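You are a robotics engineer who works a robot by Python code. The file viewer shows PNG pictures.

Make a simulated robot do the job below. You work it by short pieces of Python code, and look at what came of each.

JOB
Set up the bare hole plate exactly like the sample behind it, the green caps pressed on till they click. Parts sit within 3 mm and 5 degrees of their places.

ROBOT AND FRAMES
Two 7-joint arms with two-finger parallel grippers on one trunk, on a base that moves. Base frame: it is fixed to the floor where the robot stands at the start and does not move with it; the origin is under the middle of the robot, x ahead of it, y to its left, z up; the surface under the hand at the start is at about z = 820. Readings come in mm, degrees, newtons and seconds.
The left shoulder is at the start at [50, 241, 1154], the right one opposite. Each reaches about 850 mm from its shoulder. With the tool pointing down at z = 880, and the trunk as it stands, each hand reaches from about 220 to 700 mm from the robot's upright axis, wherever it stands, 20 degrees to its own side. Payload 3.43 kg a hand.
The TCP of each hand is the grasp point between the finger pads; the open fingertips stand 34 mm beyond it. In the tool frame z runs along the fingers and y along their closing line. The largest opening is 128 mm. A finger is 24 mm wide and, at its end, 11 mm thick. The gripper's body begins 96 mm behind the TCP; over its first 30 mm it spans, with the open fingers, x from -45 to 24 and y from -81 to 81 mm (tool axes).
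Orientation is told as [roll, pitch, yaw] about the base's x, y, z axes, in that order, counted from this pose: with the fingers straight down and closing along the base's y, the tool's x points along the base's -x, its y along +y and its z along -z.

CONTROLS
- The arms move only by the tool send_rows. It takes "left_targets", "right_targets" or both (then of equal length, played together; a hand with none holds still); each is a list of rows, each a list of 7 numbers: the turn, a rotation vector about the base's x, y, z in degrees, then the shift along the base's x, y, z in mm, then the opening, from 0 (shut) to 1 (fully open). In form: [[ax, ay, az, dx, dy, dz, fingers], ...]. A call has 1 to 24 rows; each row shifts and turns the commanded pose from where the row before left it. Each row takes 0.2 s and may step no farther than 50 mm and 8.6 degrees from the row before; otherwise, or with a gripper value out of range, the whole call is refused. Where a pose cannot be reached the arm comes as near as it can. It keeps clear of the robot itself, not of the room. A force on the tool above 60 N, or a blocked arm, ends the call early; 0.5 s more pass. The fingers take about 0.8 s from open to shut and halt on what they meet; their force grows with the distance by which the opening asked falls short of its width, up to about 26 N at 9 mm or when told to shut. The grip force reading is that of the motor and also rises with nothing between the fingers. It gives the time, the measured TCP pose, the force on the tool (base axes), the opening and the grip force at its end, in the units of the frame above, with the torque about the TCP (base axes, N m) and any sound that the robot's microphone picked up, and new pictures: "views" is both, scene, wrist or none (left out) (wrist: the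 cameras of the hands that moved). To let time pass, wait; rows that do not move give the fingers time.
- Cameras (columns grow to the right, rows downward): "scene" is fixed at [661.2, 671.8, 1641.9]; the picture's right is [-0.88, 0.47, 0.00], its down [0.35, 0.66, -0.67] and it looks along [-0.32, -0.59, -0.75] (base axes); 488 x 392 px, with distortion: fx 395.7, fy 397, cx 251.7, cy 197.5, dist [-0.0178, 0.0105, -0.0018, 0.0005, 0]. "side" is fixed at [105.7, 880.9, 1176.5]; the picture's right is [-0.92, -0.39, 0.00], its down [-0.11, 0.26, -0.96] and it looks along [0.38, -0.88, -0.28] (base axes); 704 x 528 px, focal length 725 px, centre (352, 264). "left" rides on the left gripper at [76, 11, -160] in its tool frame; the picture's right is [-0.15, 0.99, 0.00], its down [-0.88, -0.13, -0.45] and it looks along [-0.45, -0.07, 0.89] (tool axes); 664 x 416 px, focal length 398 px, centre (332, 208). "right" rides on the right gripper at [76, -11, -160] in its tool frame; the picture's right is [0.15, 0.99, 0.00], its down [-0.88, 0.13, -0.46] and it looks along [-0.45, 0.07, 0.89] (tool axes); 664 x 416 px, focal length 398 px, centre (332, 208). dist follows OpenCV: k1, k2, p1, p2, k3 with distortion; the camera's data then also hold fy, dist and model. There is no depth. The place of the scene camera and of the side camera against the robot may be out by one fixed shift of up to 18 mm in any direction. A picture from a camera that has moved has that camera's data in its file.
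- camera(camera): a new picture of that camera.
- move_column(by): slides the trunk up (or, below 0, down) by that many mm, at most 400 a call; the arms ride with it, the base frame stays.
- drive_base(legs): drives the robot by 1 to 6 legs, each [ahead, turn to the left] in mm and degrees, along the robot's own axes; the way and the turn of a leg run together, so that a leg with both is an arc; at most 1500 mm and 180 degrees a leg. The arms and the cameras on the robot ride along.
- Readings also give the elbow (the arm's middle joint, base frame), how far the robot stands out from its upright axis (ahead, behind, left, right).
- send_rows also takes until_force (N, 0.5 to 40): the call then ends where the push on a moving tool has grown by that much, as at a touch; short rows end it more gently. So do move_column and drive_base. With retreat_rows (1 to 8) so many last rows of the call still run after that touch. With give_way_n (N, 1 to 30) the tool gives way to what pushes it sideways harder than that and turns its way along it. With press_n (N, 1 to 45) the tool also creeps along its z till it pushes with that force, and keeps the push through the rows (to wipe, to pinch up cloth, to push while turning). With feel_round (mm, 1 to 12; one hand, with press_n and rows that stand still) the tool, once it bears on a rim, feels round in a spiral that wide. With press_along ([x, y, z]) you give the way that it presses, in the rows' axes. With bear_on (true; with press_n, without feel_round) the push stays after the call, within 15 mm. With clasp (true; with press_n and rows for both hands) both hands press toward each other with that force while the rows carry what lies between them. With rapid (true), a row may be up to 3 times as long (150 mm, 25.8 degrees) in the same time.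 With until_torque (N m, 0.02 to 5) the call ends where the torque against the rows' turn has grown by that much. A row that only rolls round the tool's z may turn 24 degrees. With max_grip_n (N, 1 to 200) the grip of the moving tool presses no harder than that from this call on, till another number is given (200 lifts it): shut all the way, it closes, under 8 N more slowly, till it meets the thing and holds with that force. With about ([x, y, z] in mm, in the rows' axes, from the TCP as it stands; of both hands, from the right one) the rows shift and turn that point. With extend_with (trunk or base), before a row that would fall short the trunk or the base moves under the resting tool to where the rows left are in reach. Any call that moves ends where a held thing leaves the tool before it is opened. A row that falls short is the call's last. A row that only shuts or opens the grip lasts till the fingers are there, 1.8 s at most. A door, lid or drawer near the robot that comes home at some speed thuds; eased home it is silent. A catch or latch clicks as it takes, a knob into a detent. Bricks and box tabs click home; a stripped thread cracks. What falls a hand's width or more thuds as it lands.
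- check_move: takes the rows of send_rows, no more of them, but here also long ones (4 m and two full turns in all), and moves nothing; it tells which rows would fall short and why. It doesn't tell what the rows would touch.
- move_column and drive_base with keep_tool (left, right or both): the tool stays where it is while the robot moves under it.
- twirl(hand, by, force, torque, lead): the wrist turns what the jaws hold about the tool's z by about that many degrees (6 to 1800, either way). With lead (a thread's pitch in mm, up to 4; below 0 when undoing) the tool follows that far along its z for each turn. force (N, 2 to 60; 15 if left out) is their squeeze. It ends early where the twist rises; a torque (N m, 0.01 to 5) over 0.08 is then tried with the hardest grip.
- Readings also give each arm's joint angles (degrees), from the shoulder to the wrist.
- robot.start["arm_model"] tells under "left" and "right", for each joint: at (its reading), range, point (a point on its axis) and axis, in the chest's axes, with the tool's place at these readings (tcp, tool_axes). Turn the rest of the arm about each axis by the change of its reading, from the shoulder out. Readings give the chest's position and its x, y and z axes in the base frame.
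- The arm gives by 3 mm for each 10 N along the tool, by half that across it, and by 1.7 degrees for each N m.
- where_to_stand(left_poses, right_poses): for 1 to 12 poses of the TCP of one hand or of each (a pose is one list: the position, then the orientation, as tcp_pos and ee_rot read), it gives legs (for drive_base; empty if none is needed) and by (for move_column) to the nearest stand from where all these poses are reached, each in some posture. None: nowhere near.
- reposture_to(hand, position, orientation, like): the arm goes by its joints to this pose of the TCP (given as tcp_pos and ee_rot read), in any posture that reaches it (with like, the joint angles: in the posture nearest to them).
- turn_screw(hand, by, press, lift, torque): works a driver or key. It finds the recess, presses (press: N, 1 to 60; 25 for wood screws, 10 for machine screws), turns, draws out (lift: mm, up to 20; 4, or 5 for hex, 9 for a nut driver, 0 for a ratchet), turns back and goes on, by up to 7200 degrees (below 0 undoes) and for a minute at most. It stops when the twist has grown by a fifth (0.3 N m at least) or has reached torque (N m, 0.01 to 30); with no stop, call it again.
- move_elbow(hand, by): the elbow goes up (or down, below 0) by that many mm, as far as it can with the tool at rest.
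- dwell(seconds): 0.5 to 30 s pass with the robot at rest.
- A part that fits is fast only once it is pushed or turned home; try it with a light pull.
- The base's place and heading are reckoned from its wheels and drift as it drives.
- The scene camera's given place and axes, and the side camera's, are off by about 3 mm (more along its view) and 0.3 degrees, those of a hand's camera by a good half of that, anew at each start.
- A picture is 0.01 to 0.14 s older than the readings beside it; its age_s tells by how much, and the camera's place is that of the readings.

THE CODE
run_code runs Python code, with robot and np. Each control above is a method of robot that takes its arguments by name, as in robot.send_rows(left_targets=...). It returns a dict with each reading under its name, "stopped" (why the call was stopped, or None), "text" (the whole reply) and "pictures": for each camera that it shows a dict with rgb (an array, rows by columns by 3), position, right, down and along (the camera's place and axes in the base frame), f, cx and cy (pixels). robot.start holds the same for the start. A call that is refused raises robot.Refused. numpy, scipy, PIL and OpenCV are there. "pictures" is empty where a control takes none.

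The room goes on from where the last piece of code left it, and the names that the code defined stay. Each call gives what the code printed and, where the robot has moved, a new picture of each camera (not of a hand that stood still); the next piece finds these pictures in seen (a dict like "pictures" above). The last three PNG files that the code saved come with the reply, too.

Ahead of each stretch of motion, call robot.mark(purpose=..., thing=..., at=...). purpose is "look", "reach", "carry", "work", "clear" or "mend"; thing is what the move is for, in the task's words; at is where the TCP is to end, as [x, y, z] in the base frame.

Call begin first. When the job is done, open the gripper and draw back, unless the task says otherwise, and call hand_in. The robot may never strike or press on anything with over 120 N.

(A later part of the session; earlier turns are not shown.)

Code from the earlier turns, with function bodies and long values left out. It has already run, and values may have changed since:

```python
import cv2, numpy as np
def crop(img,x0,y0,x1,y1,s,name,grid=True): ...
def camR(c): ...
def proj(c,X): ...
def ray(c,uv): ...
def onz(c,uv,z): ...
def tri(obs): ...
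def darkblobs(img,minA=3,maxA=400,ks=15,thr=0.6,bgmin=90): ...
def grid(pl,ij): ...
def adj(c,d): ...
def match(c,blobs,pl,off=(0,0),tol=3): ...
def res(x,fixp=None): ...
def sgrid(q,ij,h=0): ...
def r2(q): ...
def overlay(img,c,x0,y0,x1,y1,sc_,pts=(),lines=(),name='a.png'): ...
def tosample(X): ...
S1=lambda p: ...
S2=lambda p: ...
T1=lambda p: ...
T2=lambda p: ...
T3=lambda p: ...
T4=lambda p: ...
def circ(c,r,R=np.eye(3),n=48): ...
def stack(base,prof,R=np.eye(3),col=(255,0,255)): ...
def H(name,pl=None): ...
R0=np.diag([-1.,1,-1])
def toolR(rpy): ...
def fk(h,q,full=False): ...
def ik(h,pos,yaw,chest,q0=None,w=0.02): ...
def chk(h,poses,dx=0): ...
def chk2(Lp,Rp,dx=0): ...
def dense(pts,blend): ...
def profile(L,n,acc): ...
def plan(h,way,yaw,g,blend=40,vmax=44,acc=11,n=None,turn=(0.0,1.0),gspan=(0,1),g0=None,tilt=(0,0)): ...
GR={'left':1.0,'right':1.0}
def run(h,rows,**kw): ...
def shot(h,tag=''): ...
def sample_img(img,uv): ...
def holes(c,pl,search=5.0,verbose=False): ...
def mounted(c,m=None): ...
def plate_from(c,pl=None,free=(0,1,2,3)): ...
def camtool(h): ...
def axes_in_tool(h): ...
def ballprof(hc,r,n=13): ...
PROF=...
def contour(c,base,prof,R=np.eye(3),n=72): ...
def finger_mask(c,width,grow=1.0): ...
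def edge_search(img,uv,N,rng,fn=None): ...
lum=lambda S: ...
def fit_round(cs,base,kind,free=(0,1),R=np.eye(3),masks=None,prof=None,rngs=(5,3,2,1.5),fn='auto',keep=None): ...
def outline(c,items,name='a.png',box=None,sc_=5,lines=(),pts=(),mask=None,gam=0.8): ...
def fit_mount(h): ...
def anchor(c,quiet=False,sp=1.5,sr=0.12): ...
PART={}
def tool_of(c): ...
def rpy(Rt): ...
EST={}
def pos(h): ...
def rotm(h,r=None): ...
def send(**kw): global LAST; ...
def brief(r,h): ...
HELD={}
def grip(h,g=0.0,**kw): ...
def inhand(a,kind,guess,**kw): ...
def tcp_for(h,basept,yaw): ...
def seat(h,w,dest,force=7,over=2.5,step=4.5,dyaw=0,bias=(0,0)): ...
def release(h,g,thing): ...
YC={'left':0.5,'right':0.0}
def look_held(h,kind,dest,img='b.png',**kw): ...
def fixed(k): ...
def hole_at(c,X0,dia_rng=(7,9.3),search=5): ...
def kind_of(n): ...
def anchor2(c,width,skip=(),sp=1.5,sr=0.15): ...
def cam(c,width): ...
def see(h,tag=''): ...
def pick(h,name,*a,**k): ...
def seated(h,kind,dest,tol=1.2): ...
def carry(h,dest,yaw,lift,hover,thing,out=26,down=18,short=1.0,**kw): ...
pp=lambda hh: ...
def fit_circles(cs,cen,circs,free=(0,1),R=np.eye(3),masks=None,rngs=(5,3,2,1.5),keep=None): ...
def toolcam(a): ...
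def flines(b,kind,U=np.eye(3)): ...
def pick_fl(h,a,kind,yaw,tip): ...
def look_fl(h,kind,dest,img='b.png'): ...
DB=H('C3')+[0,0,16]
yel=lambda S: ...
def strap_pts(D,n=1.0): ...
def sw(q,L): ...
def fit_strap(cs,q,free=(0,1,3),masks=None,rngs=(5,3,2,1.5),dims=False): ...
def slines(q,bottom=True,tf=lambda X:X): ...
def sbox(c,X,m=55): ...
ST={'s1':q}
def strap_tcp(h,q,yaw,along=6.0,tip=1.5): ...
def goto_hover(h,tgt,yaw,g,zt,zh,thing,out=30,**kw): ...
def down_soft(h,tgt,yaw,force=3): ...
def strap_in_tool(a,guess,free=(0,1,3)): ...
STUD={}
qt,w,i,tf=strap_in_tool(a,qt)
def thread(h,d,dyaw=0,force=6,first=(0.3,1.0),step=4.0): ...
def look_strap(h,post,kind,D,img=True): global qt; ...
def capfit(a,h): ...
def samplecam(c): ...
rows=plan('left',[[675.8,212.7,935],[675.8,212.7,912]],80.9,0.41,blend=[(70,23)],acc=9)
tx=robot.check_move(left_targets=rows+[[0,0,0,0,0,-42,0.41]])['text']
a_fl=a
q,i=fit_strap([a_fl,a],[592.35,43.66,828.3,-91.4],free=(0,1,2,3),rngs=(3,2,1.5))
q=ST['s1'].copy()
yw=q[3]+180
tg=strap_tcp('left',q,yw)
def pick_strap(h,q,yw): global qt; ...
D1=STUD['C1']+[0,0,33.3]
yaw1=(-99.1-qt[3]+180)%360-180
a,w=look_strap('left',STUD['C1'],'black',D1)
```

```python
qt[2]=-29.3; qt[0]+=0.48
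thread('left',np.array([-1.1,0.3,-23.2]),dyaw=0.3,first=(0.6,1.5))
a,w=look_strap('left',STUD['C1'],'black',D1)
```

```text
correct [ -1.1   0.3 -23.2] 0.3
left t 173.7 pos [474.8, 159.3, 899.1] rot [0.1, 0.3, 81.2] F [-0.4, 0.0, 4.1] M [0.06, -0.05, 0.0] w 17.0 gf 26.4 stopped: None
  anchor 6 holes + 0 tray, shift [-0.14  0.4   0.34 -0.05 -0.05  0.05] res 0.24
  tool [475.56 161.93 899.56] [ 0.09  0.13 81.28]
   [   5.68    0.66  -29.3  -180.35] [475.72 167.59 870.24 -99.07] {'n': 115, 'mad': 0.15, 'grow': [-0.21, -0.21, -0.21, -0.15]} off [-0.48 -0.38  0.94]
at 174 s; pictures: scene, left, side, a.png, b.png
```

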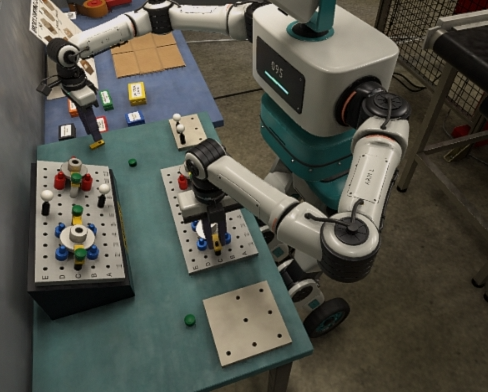

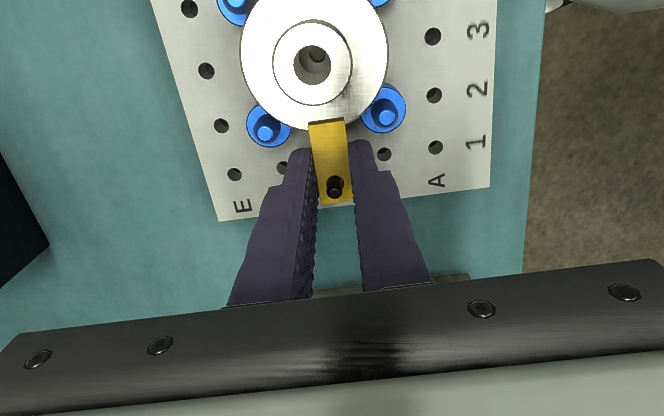

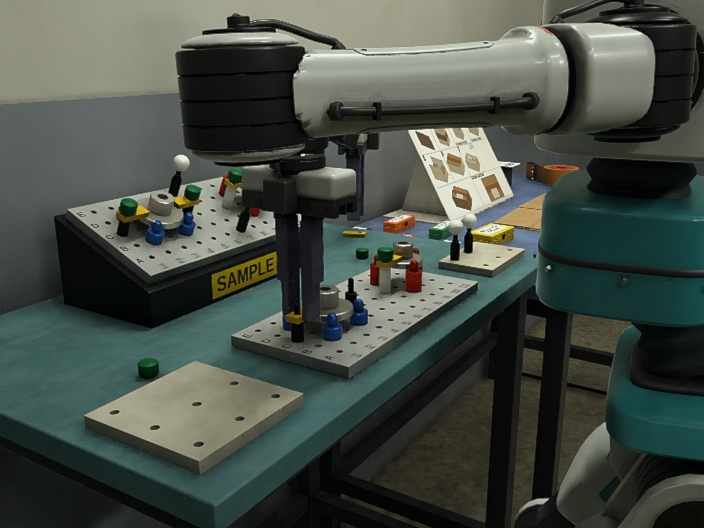

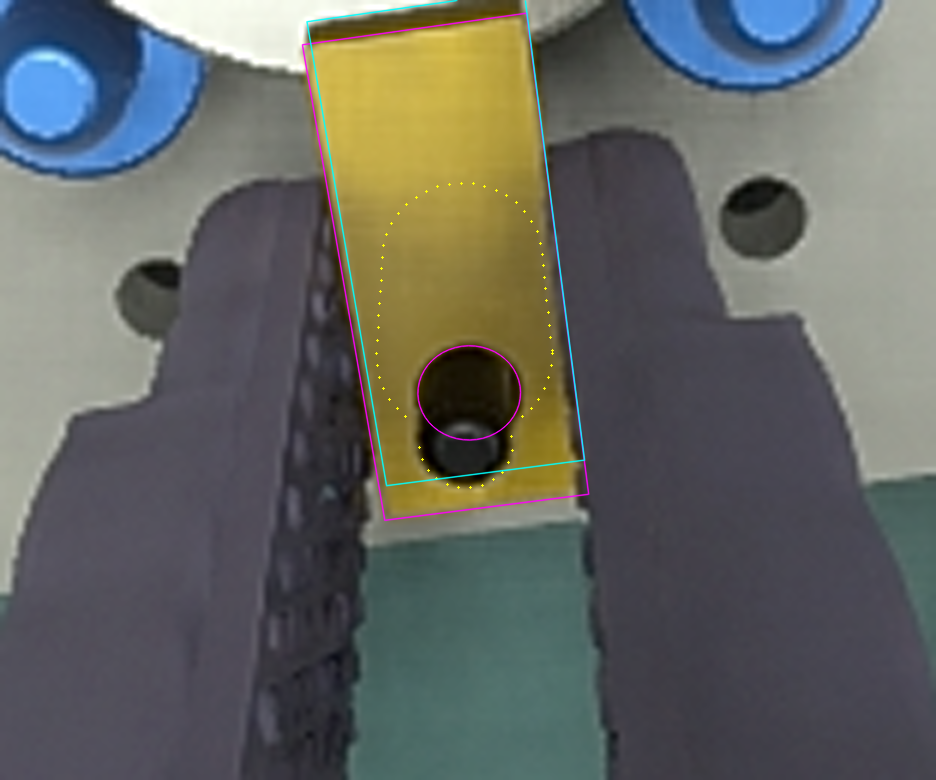

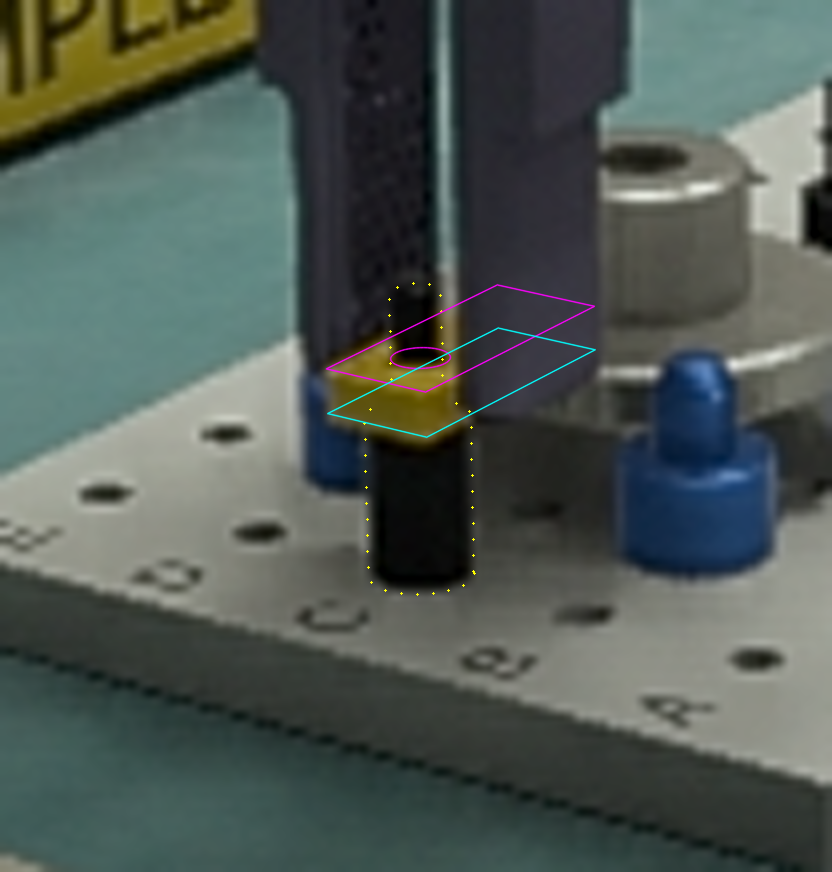

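```python
STUD['C1']=H('C1')+[-0.15,-0.15,0]
release('left',0.235,'yellow strap')
goto_hover('left',[*PART['cap1'][:2],859],80.9,0.29,932,897,'green cap',out=22)
pick('left','cap1','cap',80.9,3.2)
a=see('left','grip cap1'); t,w,i,U=capfit(a,'left'); print(t,w,i)
DC1=STUD['C1']+[0,0,35.8]
run('left',carry('left',DC1,80.9,78,13.5,'green cap',out=20,down=14,short=0.5))
a=see('left','hover cap C1'); t2,w,i,U=capfit(a,'left'); print(t2,w,i,'off',w-DC1,'by pick',a['T']+a['Rtrue']@HELD['left']-DC1)
outline(a,[(w,'cap',U)],'b.png',sc_=6); outline(fixed('side'),[(w,'cap'),(STUD['C1'],'black')],'c.png',sc_=8);
```

```text
left t 174.9 pos [474.7, 159.3, 899.2] rot [0.2, 0.3, 81.1] F [0.4, -1.0, 0.2] M [-0.01, 0.0, 0.02] w 30.3 gf 0.0 stopped: None
left t 177.1 pos [597.4, 290.2, 892.8] rot [0.2, 0.2, 80.6] F [-0.5, 0.4, 0.0] M [-0.01, 0.03, 0.02] w 37.2 gf 0.1 stopped: None
  anchor 0 holes + 6 tray, shift [-0.01  0.81  0.35  0.03  0.01  0.05] res 0.16
  tool [598.25 291.81 894.75] [ 0.31  0.03 80.71]
  part [599.48 290.23 821.8 ] {'n': 134, 'mad': 0.09, 'grow': 0.29}
left t 178.4 pos [600.1, 286.5, 855.7] rot [-0.2, -0.2, 80.8] F [0.7, 1.2, -0.4] M [-0.02, -0.01, 0.0] w 37.2 gf 0.0 stopped: None
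  anchor 0 holes + 2 tray, shift [-0.25  1.04  0.59  0.04  0.02 -0.  ] res 0.04
  tool [600.04 289.49 858.86] [-0.28 -0.38 80.7 ]
  in tool before [-0.35  0.82 37.06] {'n': 146, 'mad': 0.16, 'grow': 0.24}
left t 178.9 pos [600.4, 286.4, 855.6] rot [-0.2, -0.2, 80.8] F [-0.3, 0.7, 0.4] M [-0.01, 0.03, 0.05] w 21.9 gf 25.8 stopped: None
  no anchor
  tool [600.57 288.22 858.12] [-0.32 -0.34 80.7 ]
[-0.93  0.52 37.06] [600.45 289.41 821.06] {'n': 39, 'mad': 0.11, 'dia': [22.41]}
left t 181.2 pos [476.0, 167.3, 922.1] rot [0.1, 0.3, 81.1] F [-0.4, -0.1, 0.1] M [0.0, 0.0, 0.02] w 21.9 gf 26.1 stopped: None
  anchor 6 holes + 0 tray, shift [ 0.17 -0.81  1.42 -0.09 -0.    0.  ] res 0.27
  tool [476.48 168.76 923.08] [ 0.07  0.33 81.25]
[-0.41  0.61 37.06] [475.86 169.05 886.02] {'n': 47, 'mad': 0.09, 'dia': [23.35]} off [-0.51  1.29 14.22] by pick [-0.41  1.22 14.22]
at 181 s; pictures: scene, left, side, a.png, b.png, c.png
```

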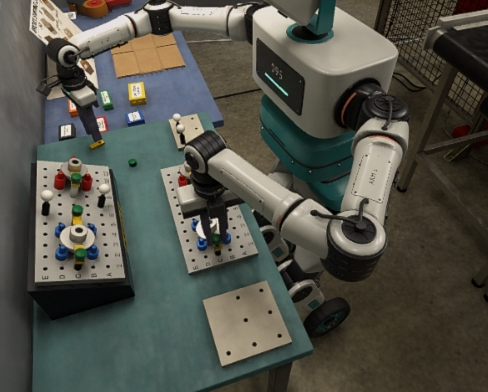

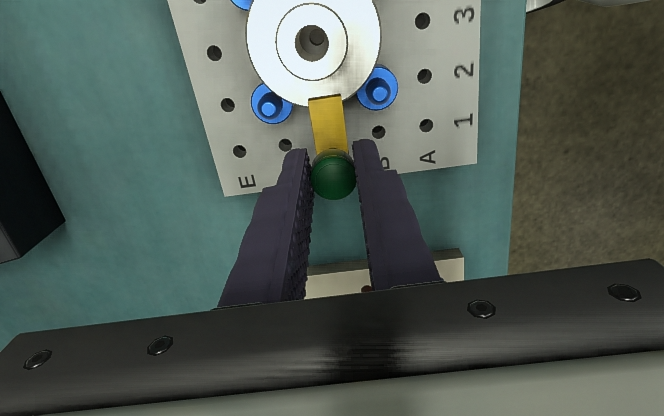

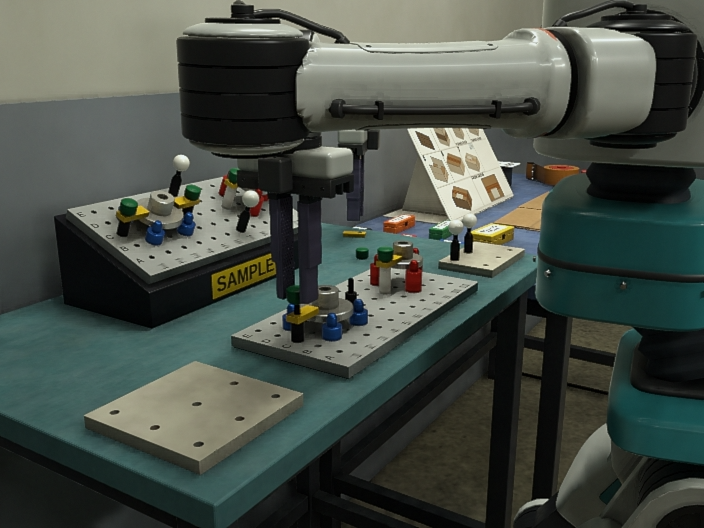

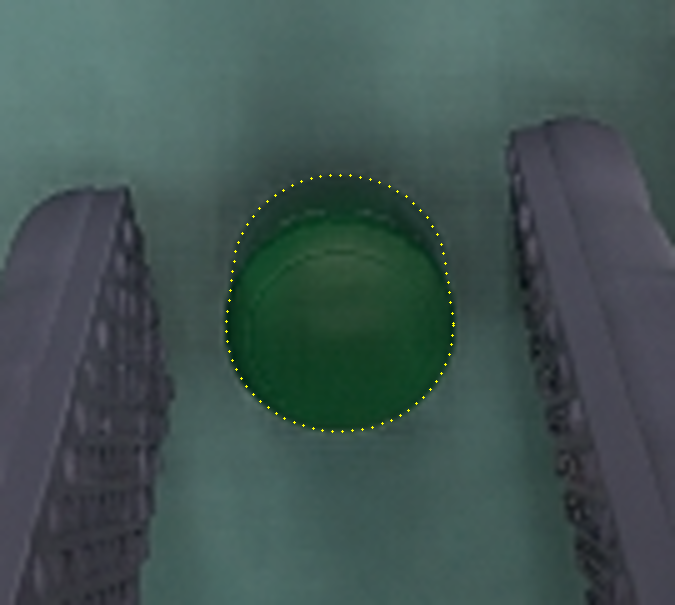

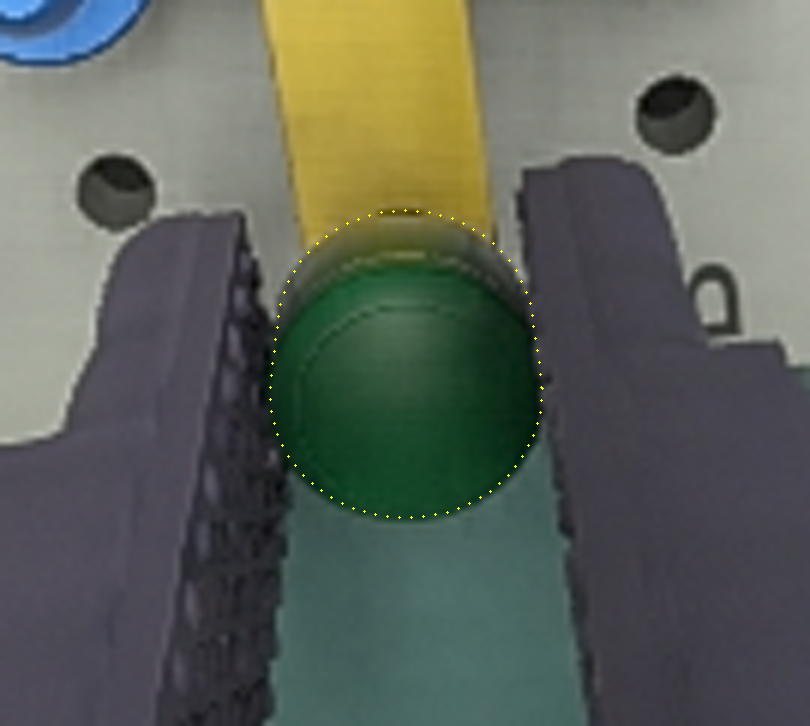

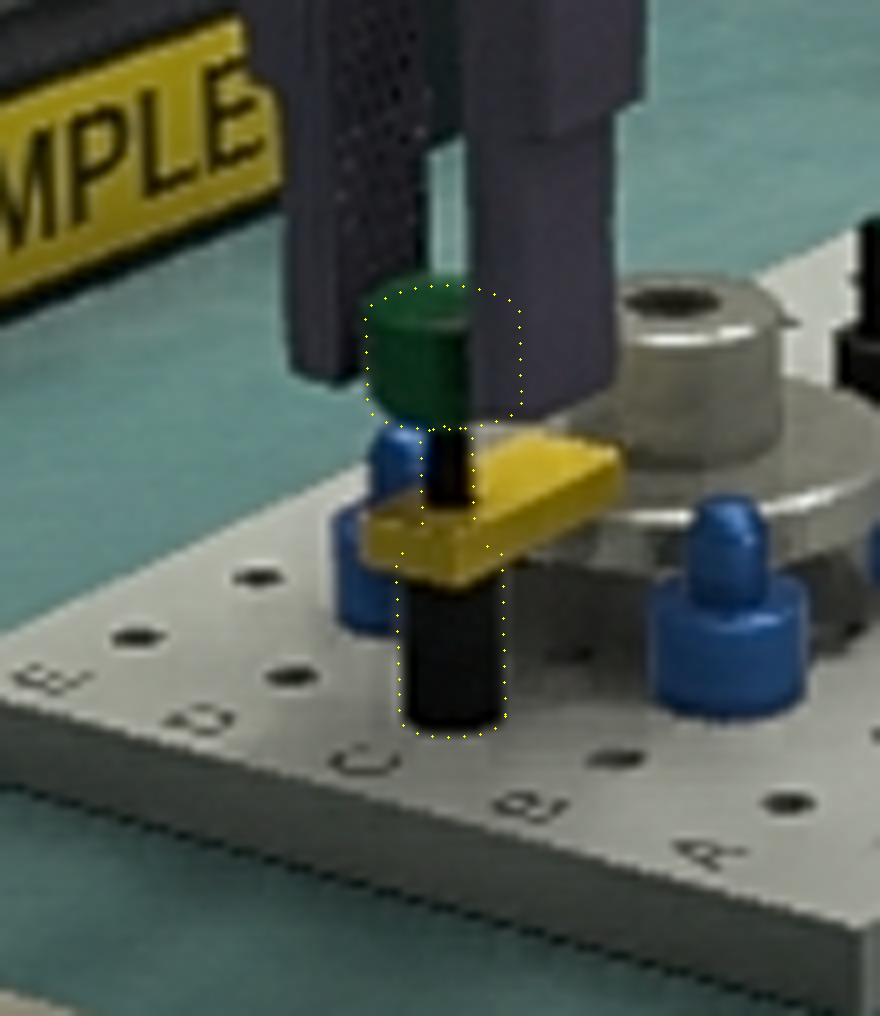

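```python
def press_cap(h,d,D):
    robot.mark(purpose='work',thing='green cap',at=list(np.round(pos(h)+d,1)))
    g=GR[h]; rest=-d[2]-3.0; n=int(np.ceil(rest/3))
    rows=[[0,0,0,d[0]*0.7,d[1]*0.7,-1.2,g],[0,0,0,d[0]*0.3,d[1]*0.3,-1.8,g]]+[[0,0,0,0,0,-rest/n,g]]*n+[[0,0,0,0,0,-1.6,g]]*3+[[0,0,0,0,0,0,g]]*2
    r=run(h,np.round(rows,3).tolist(),until_force=18)
    a=see(h,'cap pressed'); t,w,i,U=capfit(a,h); print('  cap off',w-D,t,i)
    outline(fixed('side'),[(D,'cap')],'c.png',sc_=8); return r
r=press_cap('left',np.array([0.3,-1.1,-14.2]),DC1)
```

```text
left t 183.5 pos [476.3, 165.7, 908.0] rot [0.2, 0.0, 81.2] F [-2.4, 2.4, 9.9] M [0.17, 0.12, 0.01] w 21.9 gf 25.6 stopped: None
    heard: snap
  anchor 6 holes + 0 tray, shift [ 0.9   1.34 -0.41  0.02 -0.04 -0.02] res 0.23
  tool [477.37 167.17 908.36] [ 0.19  0.07 81.25]
  cap off [ 0.38 -0.12 -0.5 ] [-0.42  0.56 37.06] {'n': 46, 'mad': 0.09, 'dia': [23.36]}
at 184 s; pictures: scene, left, side, c.png
```

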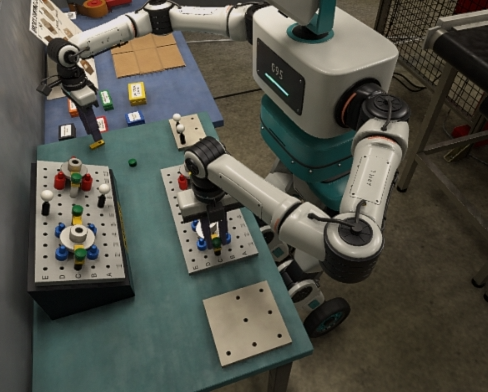

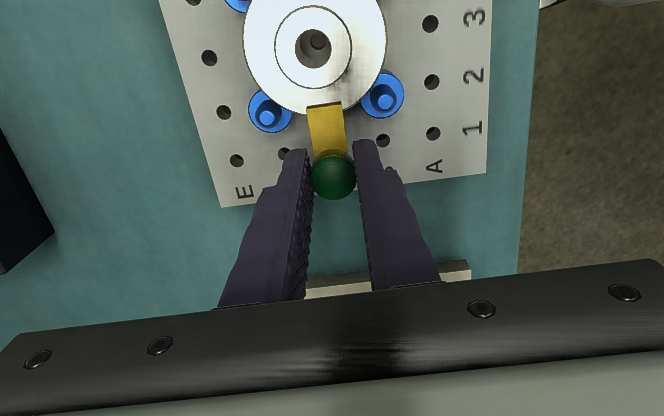

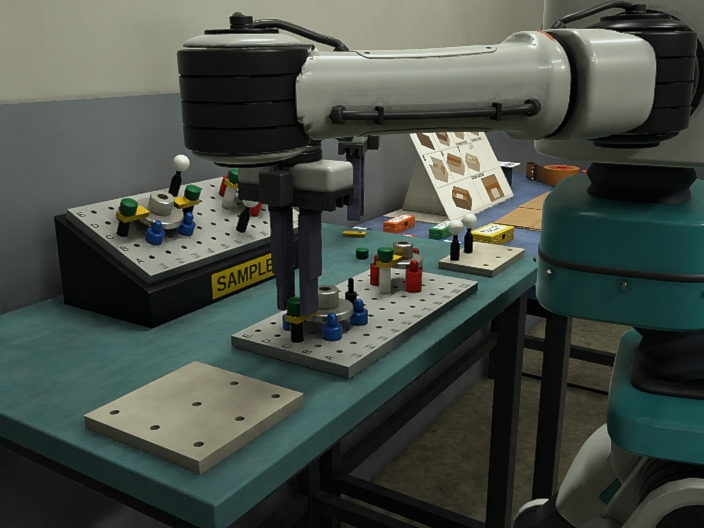

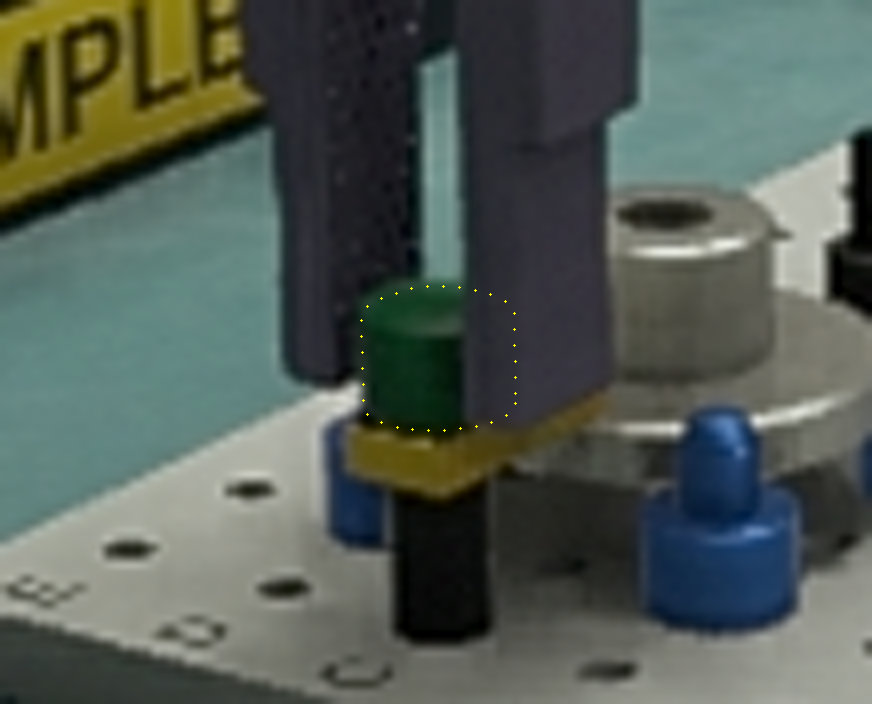

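```python
robot.mark(purpose='clear',thing='green cap',at=[480,370,1000])
run('left',[[0,0,0,-0.3,0.3,3.3,0.0],[0,0,0,0,0,0,0.28]])
EST['left']=(EST['left'][0]-[0,0,4],EST['left'][1]); p=pos('left')
run('left',plan('left',[[p[0],p[1],965],[480,370,1000]],70,1.0,blend=[(35,70)],turn=(0.3,1.0),gspan=(0.3,1.0)))
q=ST['s3'].copy(); q[2]=828.3
def pick_strap(h,q,yw):
    global qt
    a=see(h,'hover strap'); q2,i=fit_strap(a,q,masks=[a['mask']]); zs=fit_strap(a,q2,free=(0,1,2,3),masks=[a['mask']],rngs=(2,1.5))[0][2]; print('  ',q2,i,'z by size',zs)
    assert np.linalg.norm((q2-q)[:2])<3.5
    yw2=yw+q2[3]-q[3]; tg=strap_tcp(h,q2,yw2)+[0,0,0.5*(zs-1.0-q2[2])]; robot.mark(purpose='reach',thing='yellow strap',at=list(np.round(tg,1)))
    r=down_soft(h,tg,yw2)
    a=see(h,'down strap'); q3,i=fit_strap(a,q2,free=(0,1,2,3),masks=[a['mask']]); q3[2]-=1.1
    q4,i=fit_strap(a,q3,masks=[a['mask']]); ts=(q4[:3]-a['T'])@a['Rtrue']; print('  in tool',ts,i)
    outline(a,[],'c.png',box=sbox(a,q3[:3],70),sc_=5,lines=slines(q4))
    assert 26.5<ts[2]<31 and abs(ts[1]-YC[h])<2.5
    ts[1]=YC[h]; grip(h)
    a=see(h,'grip strap'); qt,w,i,tf=strap_in_tool(a,np.r_[R0@ts,round((q[3]-yw)/180)*180]); print('  held',qt,i); HELD[h]=R0@qt[:3]
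pick_strap('right',q,q[3]-180)
D5=STUD['C5']+[0,0,33.8]
yaw5=(80.9-qt[3]+180)%360-180; print(yaw5)
rows=carry('right',D5,yaw5,88,23.5,'yellow strap',out=20,down=14,short=0.7)
tx=robot.check_move(right_targets=rows+[[0,0,0,2,2,-25,0]])['text']; assert tx.startswith('every'),tx
run('right',rows)
a,w=look_strap('right',STUD['C5'],'black',D5)
```

```text
left t 184.4 pos [477.3, 165.4, 906.9] rot [0.3, 0.0, 81.2] F [0.2, -0.5, -0.2] M [0.0, -0.02, -0.01] w 35.9 gf 0.1 stopped: None
left t 187.0 pos [479.4, 366.6, 998.7] rot [-0.1, 0.1, 69.6] F [-0.4, -0.5, 0.2] M [0.03, -0.02, 0.01] w 128.2 gf 0.1 stopped: None
  no anchor
  tool [ 631.99 -380.68  889.69] [  -0.13   -0.01 -165.63]
   [ 625.39 -382.29  828.3    14.67] {'n': 236, 'mad': 0.1, 'grow': [-0.18, -0.18, -0.18, -0.1]} z by size 828.5136514866355
right t 188.9 pos [630.8, -381.1, 858.9] rot [0.1, 0.1, -165.3] F [0.3, 0.1, 0.1] M [-0.01, -0.01, 0.03] w 36.1 gf 0.0 stopped: None
  no anchor
  tool [ 630.48 -379.85  857.7 ] [   0.14    0.18 -165.25]
  in tool [-5.15  0.87 29.06] {'n': 236, 'mad': 0.14, 'grow': [-0.16, -0.16, -0.16, -0.16]}
right t 189.7 pos [630.8, -381.0, 858.9] rot [0.1, 0.1, -165.3] F [0.3, 0.1, 0.3] M [-0.04, -0.01, -0.02] w 17.8 gf 26.1 stopped: None
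  no anchor
  tool [ 630.5  -379.75  857.69] [   0.14    0.18 -165.25]
  held [  5.16   0.02 -29.06 179.93] {'n': 133, 'mad': 0.15, 'grow': [-0.08, -0.08, -0.08, -0.17]}
-99.02972539576658
right t 193.2 pos [461.2, 53.5, 921.1] rot [-0.3, 0.0, -99.1] F [-0.3, 0.5, -0.5] M [0.0, -0.02, -0.03] w 17.8 gf 25.6 stopped: None
  anchor 10 holes + 0 tray, shift [ 0.58 -1.55  0.38 -0.02  0.02 -0.09] res 0.25
  tool [459.79  53.52 921.31] [ -0.24  -0.06 -98.9 ]
   [  4.81  -0.07 -29.06 179.78] [458.84  48.77 892.26  80.87] {'n': 100, 'mad': 0.3, 'grow': [-0.22, -0.22, -0.22, -0.41]} off [ 0.84 -1.06 22.46]
at 193 s; pictures: scene, right, left, side, c.png, a.png, b.png
```

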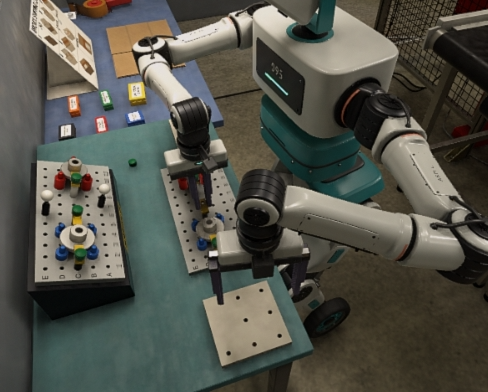

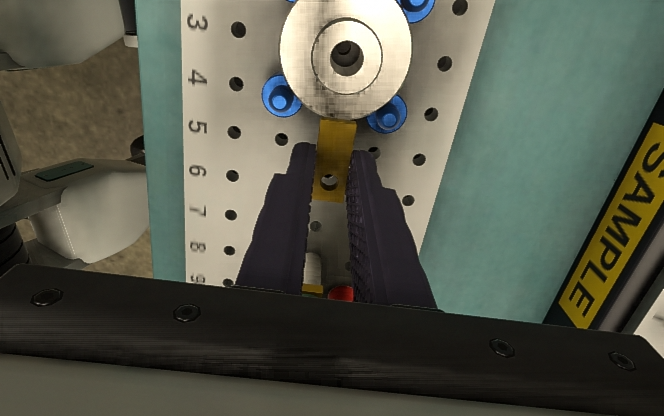

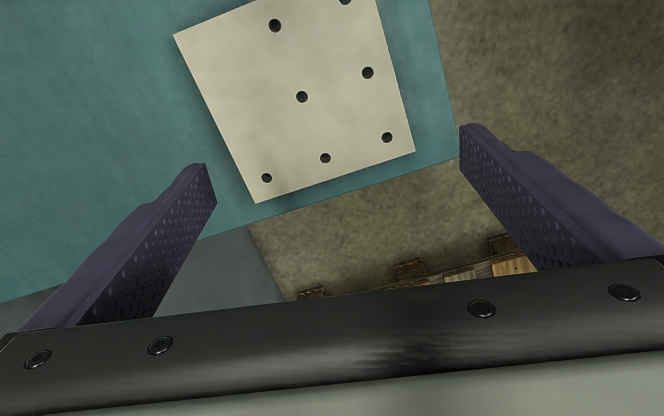

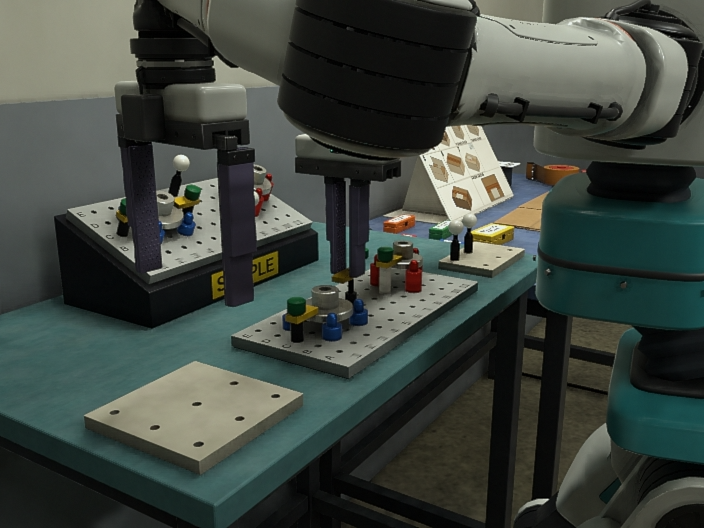

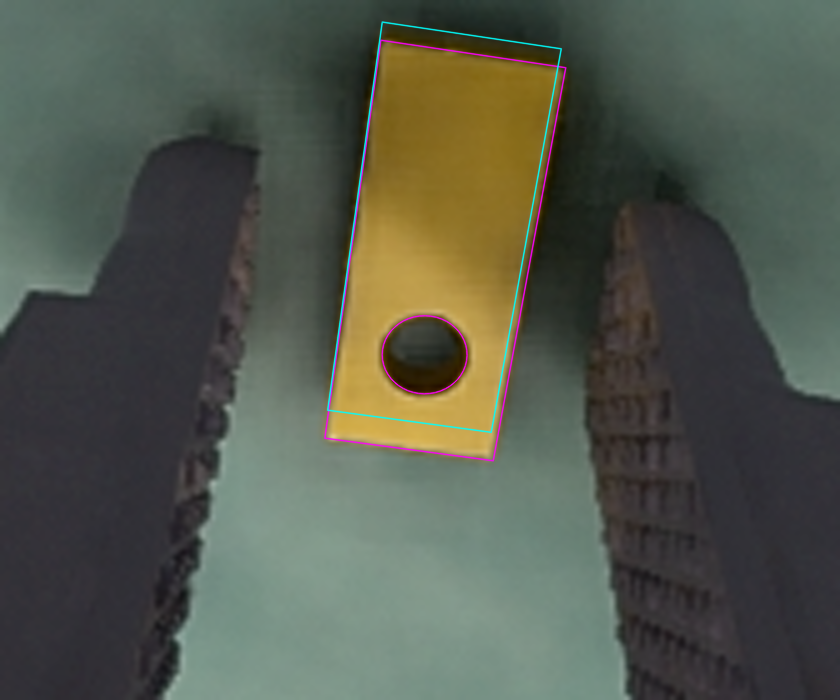

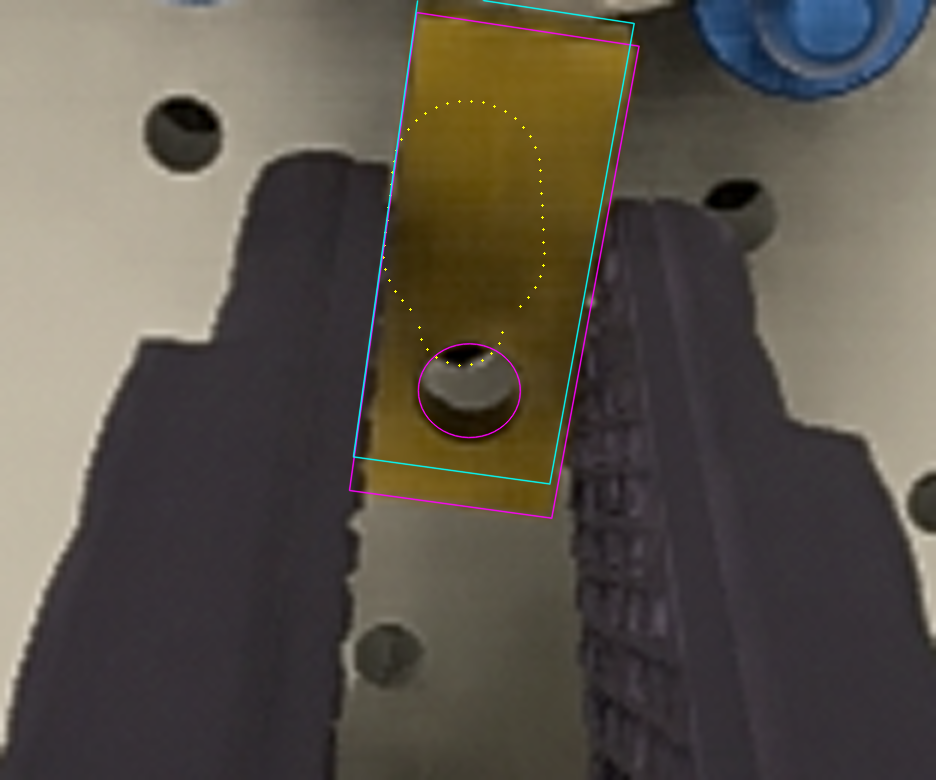

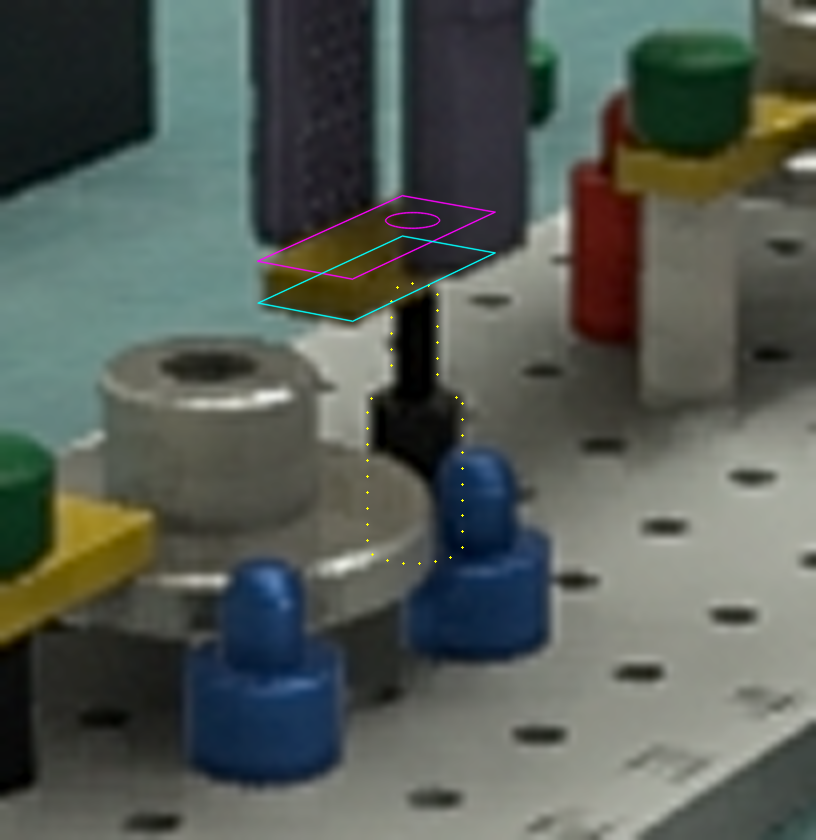

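```python
thread('right',np.array([-0.8,1.2,-23.5]),dyaw=0.0,first=(0.6,1.5))
a,w=look_strap('right',STUD['C5'],'black',D5)
```

```text
correct [ -0.8   1.2 -23.5] 0.0
right t 195.6 pos [458.8, 55.3, 901.4] rot [-0.2, 0.1, -99.1] F [-0.4, -0.1, 0.6] M [0.04, -0.03, -0.01] w 17.8 gf 26.1 stopped: stopped in row 8 (right hand): the force on the tool changed by as much as was asked; the commanded pose now lies on the row's line, as far along as the tool got
    stopped in row 8 (right hand): the force on the tool changed by as much as was asked; the commanded pose now lies on the row's line, as far along as the tool got
  anchor 9 holes + 0 tray, shift [-0.35 -1.84  0.57  0.05 -0.05  0.  ] res 0.24
  tool [458.09  54.28 901.02] [ -0.21   0.08 -98.93]
   [  4.99  -0.12 -29.06 180.02] [457.1   49.43 871.96  81.09] {'n': 92, 'mad': 0.18, 'grow': [-0.02, -0.02, -0.02, -0.27]} off [-0.91 -0.39  2.16]
at 196 s; pictures: scene, right, side, a.png, b.png
```

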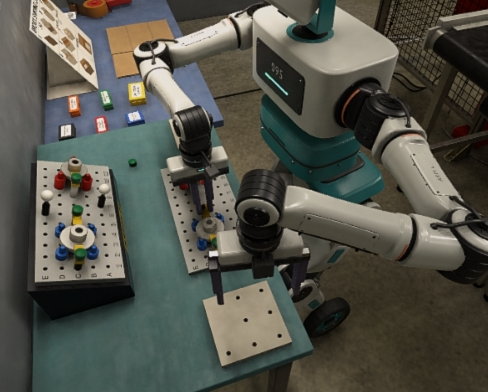

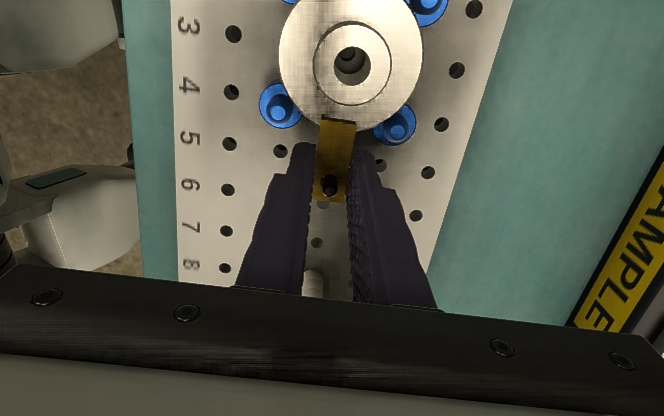

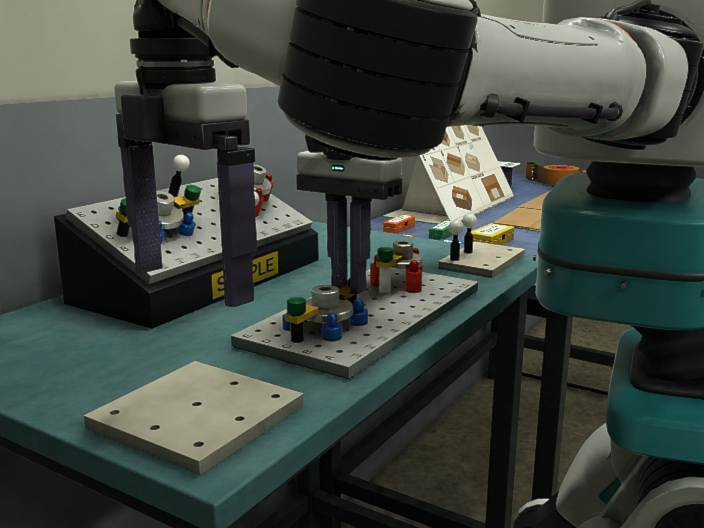

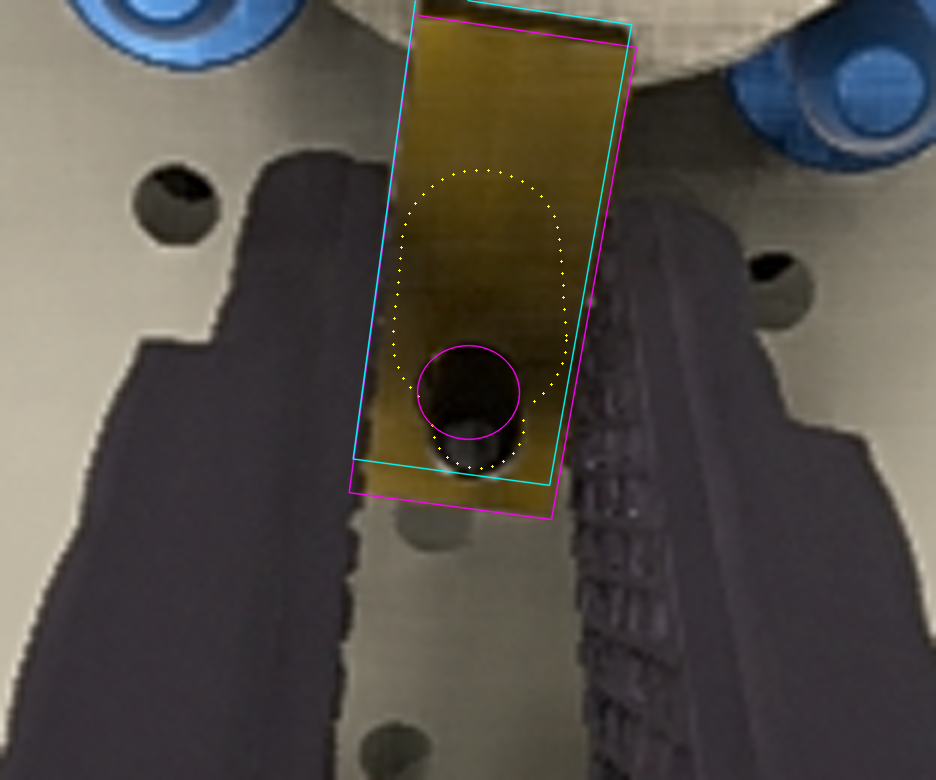

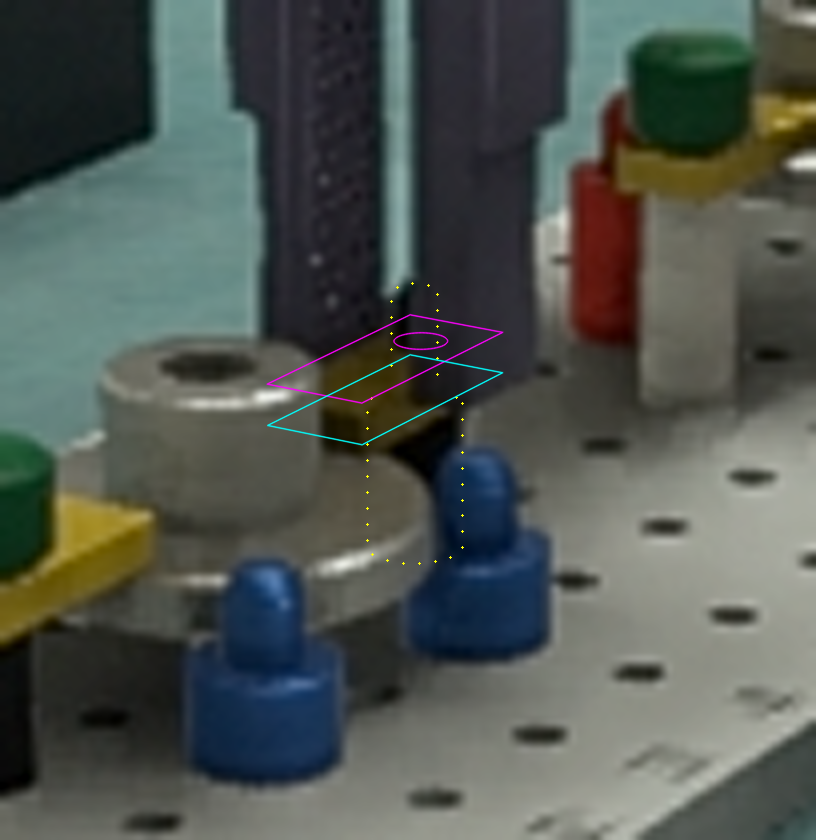

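```python
STUD['C5']=H('C5')+[0.1,0.0,0]
robot.mark(purpose='clear',thing='yellow strap',at=list(np.round(pos('right'),1)))
run('right',[[0,0,0,0.2,0,-0.9,0.0],[0,0,0,0,0,0,0.235]])
goto_hover('right',[*PART['cap3'][:2],859],-99.1,0.30,946,897,'green cap',out=22)
s=fixed('side'); sc_=fixed('scene')
print('stud',fit_round([s],H('C5'),'black',free=(0,),prof=[[(36,7.6),(44,7.6),(45,5.6)]],keep=lambda X:X[:,2]>37,rngs=(2,1.5))[0]-H('C5'))
pick('right','cap3','cap',-99.1,3.2)
a=see('right','grip cap3'); t,w,i,U=capfit(a,'right'); print(t,w,i)
DC5=STUD['C5']+[0,0,35.8]
run('right',carry('right',DC5,-99.1,90,13.5,'green cap',out=20,down=14,short=0.5))
a=see('right','hover cap C5'); t2,w,i,U=capfit(a,'right'); print(t2,w,i,'off',w-DC5,'by pick',a['T']+a['Rtrue']@HELD['right']-DC5)
outline(a,[(w,'cap',U)],'b.png',sc_=6); outline(fixed('side'),[(w,'cap'),(STUD['C5'],'black')],'c.png',sc_=8);
```

```text
right t 196.5 pos [457.1, 55.3, 899.0] rot [-0.2, 0.1, -99.1] F [-0.4, 1.1, 0.7] M [0.06, 0.01, 0.01] w 30.2 gf 0.1 stopped: None
right t 199.5 pos [563.7, -241.6, 895.6] rot [0.2, 0.0, -99.3] F [0.2, 0.0, -0.3] M [-0.03, -0.03, 0.02] w 37.3 gf 0.0 stopped: None
stud [0.41 0.   0.  ]
  no anchor
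  tool [ 563.34 -242.93  896.96] [  0.29  -0.08 -99.23]
  part [ 562.41 -242.94  821.8 ] {'n': 120, 'mad': 0.09, 'grow': 0.28}
right t 200.6 pos [562.6, -241.0, 859.7] rot [-0.2, 0.0, -98.8] F [-0.2, 1.0, 0.6] M [-0.01, 0.0, 0.03] w 37.3 gf 0.0 stopped: None
  no anchor
  tool [ 562.81 -240.83  858.23] [ -0.17   0.03 -98.85]
  in tool before [ 0.05  0.08 36.43] {'n': 102, 'mad': 0.11, 'grow': 0.17}
right t 201.4 pos [562.6, -241.0, 859.5] rot [-0.2, 0.0, -98.8] F [-0.3, -0.1, 0.4] M [0.0, 0.0, -0.05] w 21.8 gf 26.2 stopped: None
  no anchor
  tool [ 562.92 -240.73  858.03] [ -0.17   0.03 -98.85]
[-0.34 -0.   36.43] [ 562.76 -241.02  821.6 ] {'n': 51, 'mad': 0.11, 'dia': [22.47]}
right t 204.5 pos [456.5, 48.2, 923.9] rot [0.0, -0.1, -99.6] F [0.3, 0.8, 0.5] M [0.01, 0.01, 0.01] w 21.8 gf 25.8 stopped: None
  anchor 11 holes + 0 tray, shift [ 0.24 -1.43  0.03  0.08 -0.03  0.06] res 0.64
  tool [456.5   47.18 924.19] [ -0.07  -0.05 -99.29]
[-0.09  0.07 36.43] [456.5   47.05 887.76] {'n': 55, 'mad': 0.12, 'dia': [22.91]} off [-1.15 -2.38 15.96] by pick [-1.12 -2.23 15.96]
at 204 s; pictures: scene, right, side, a.png, b.png, c.png
```

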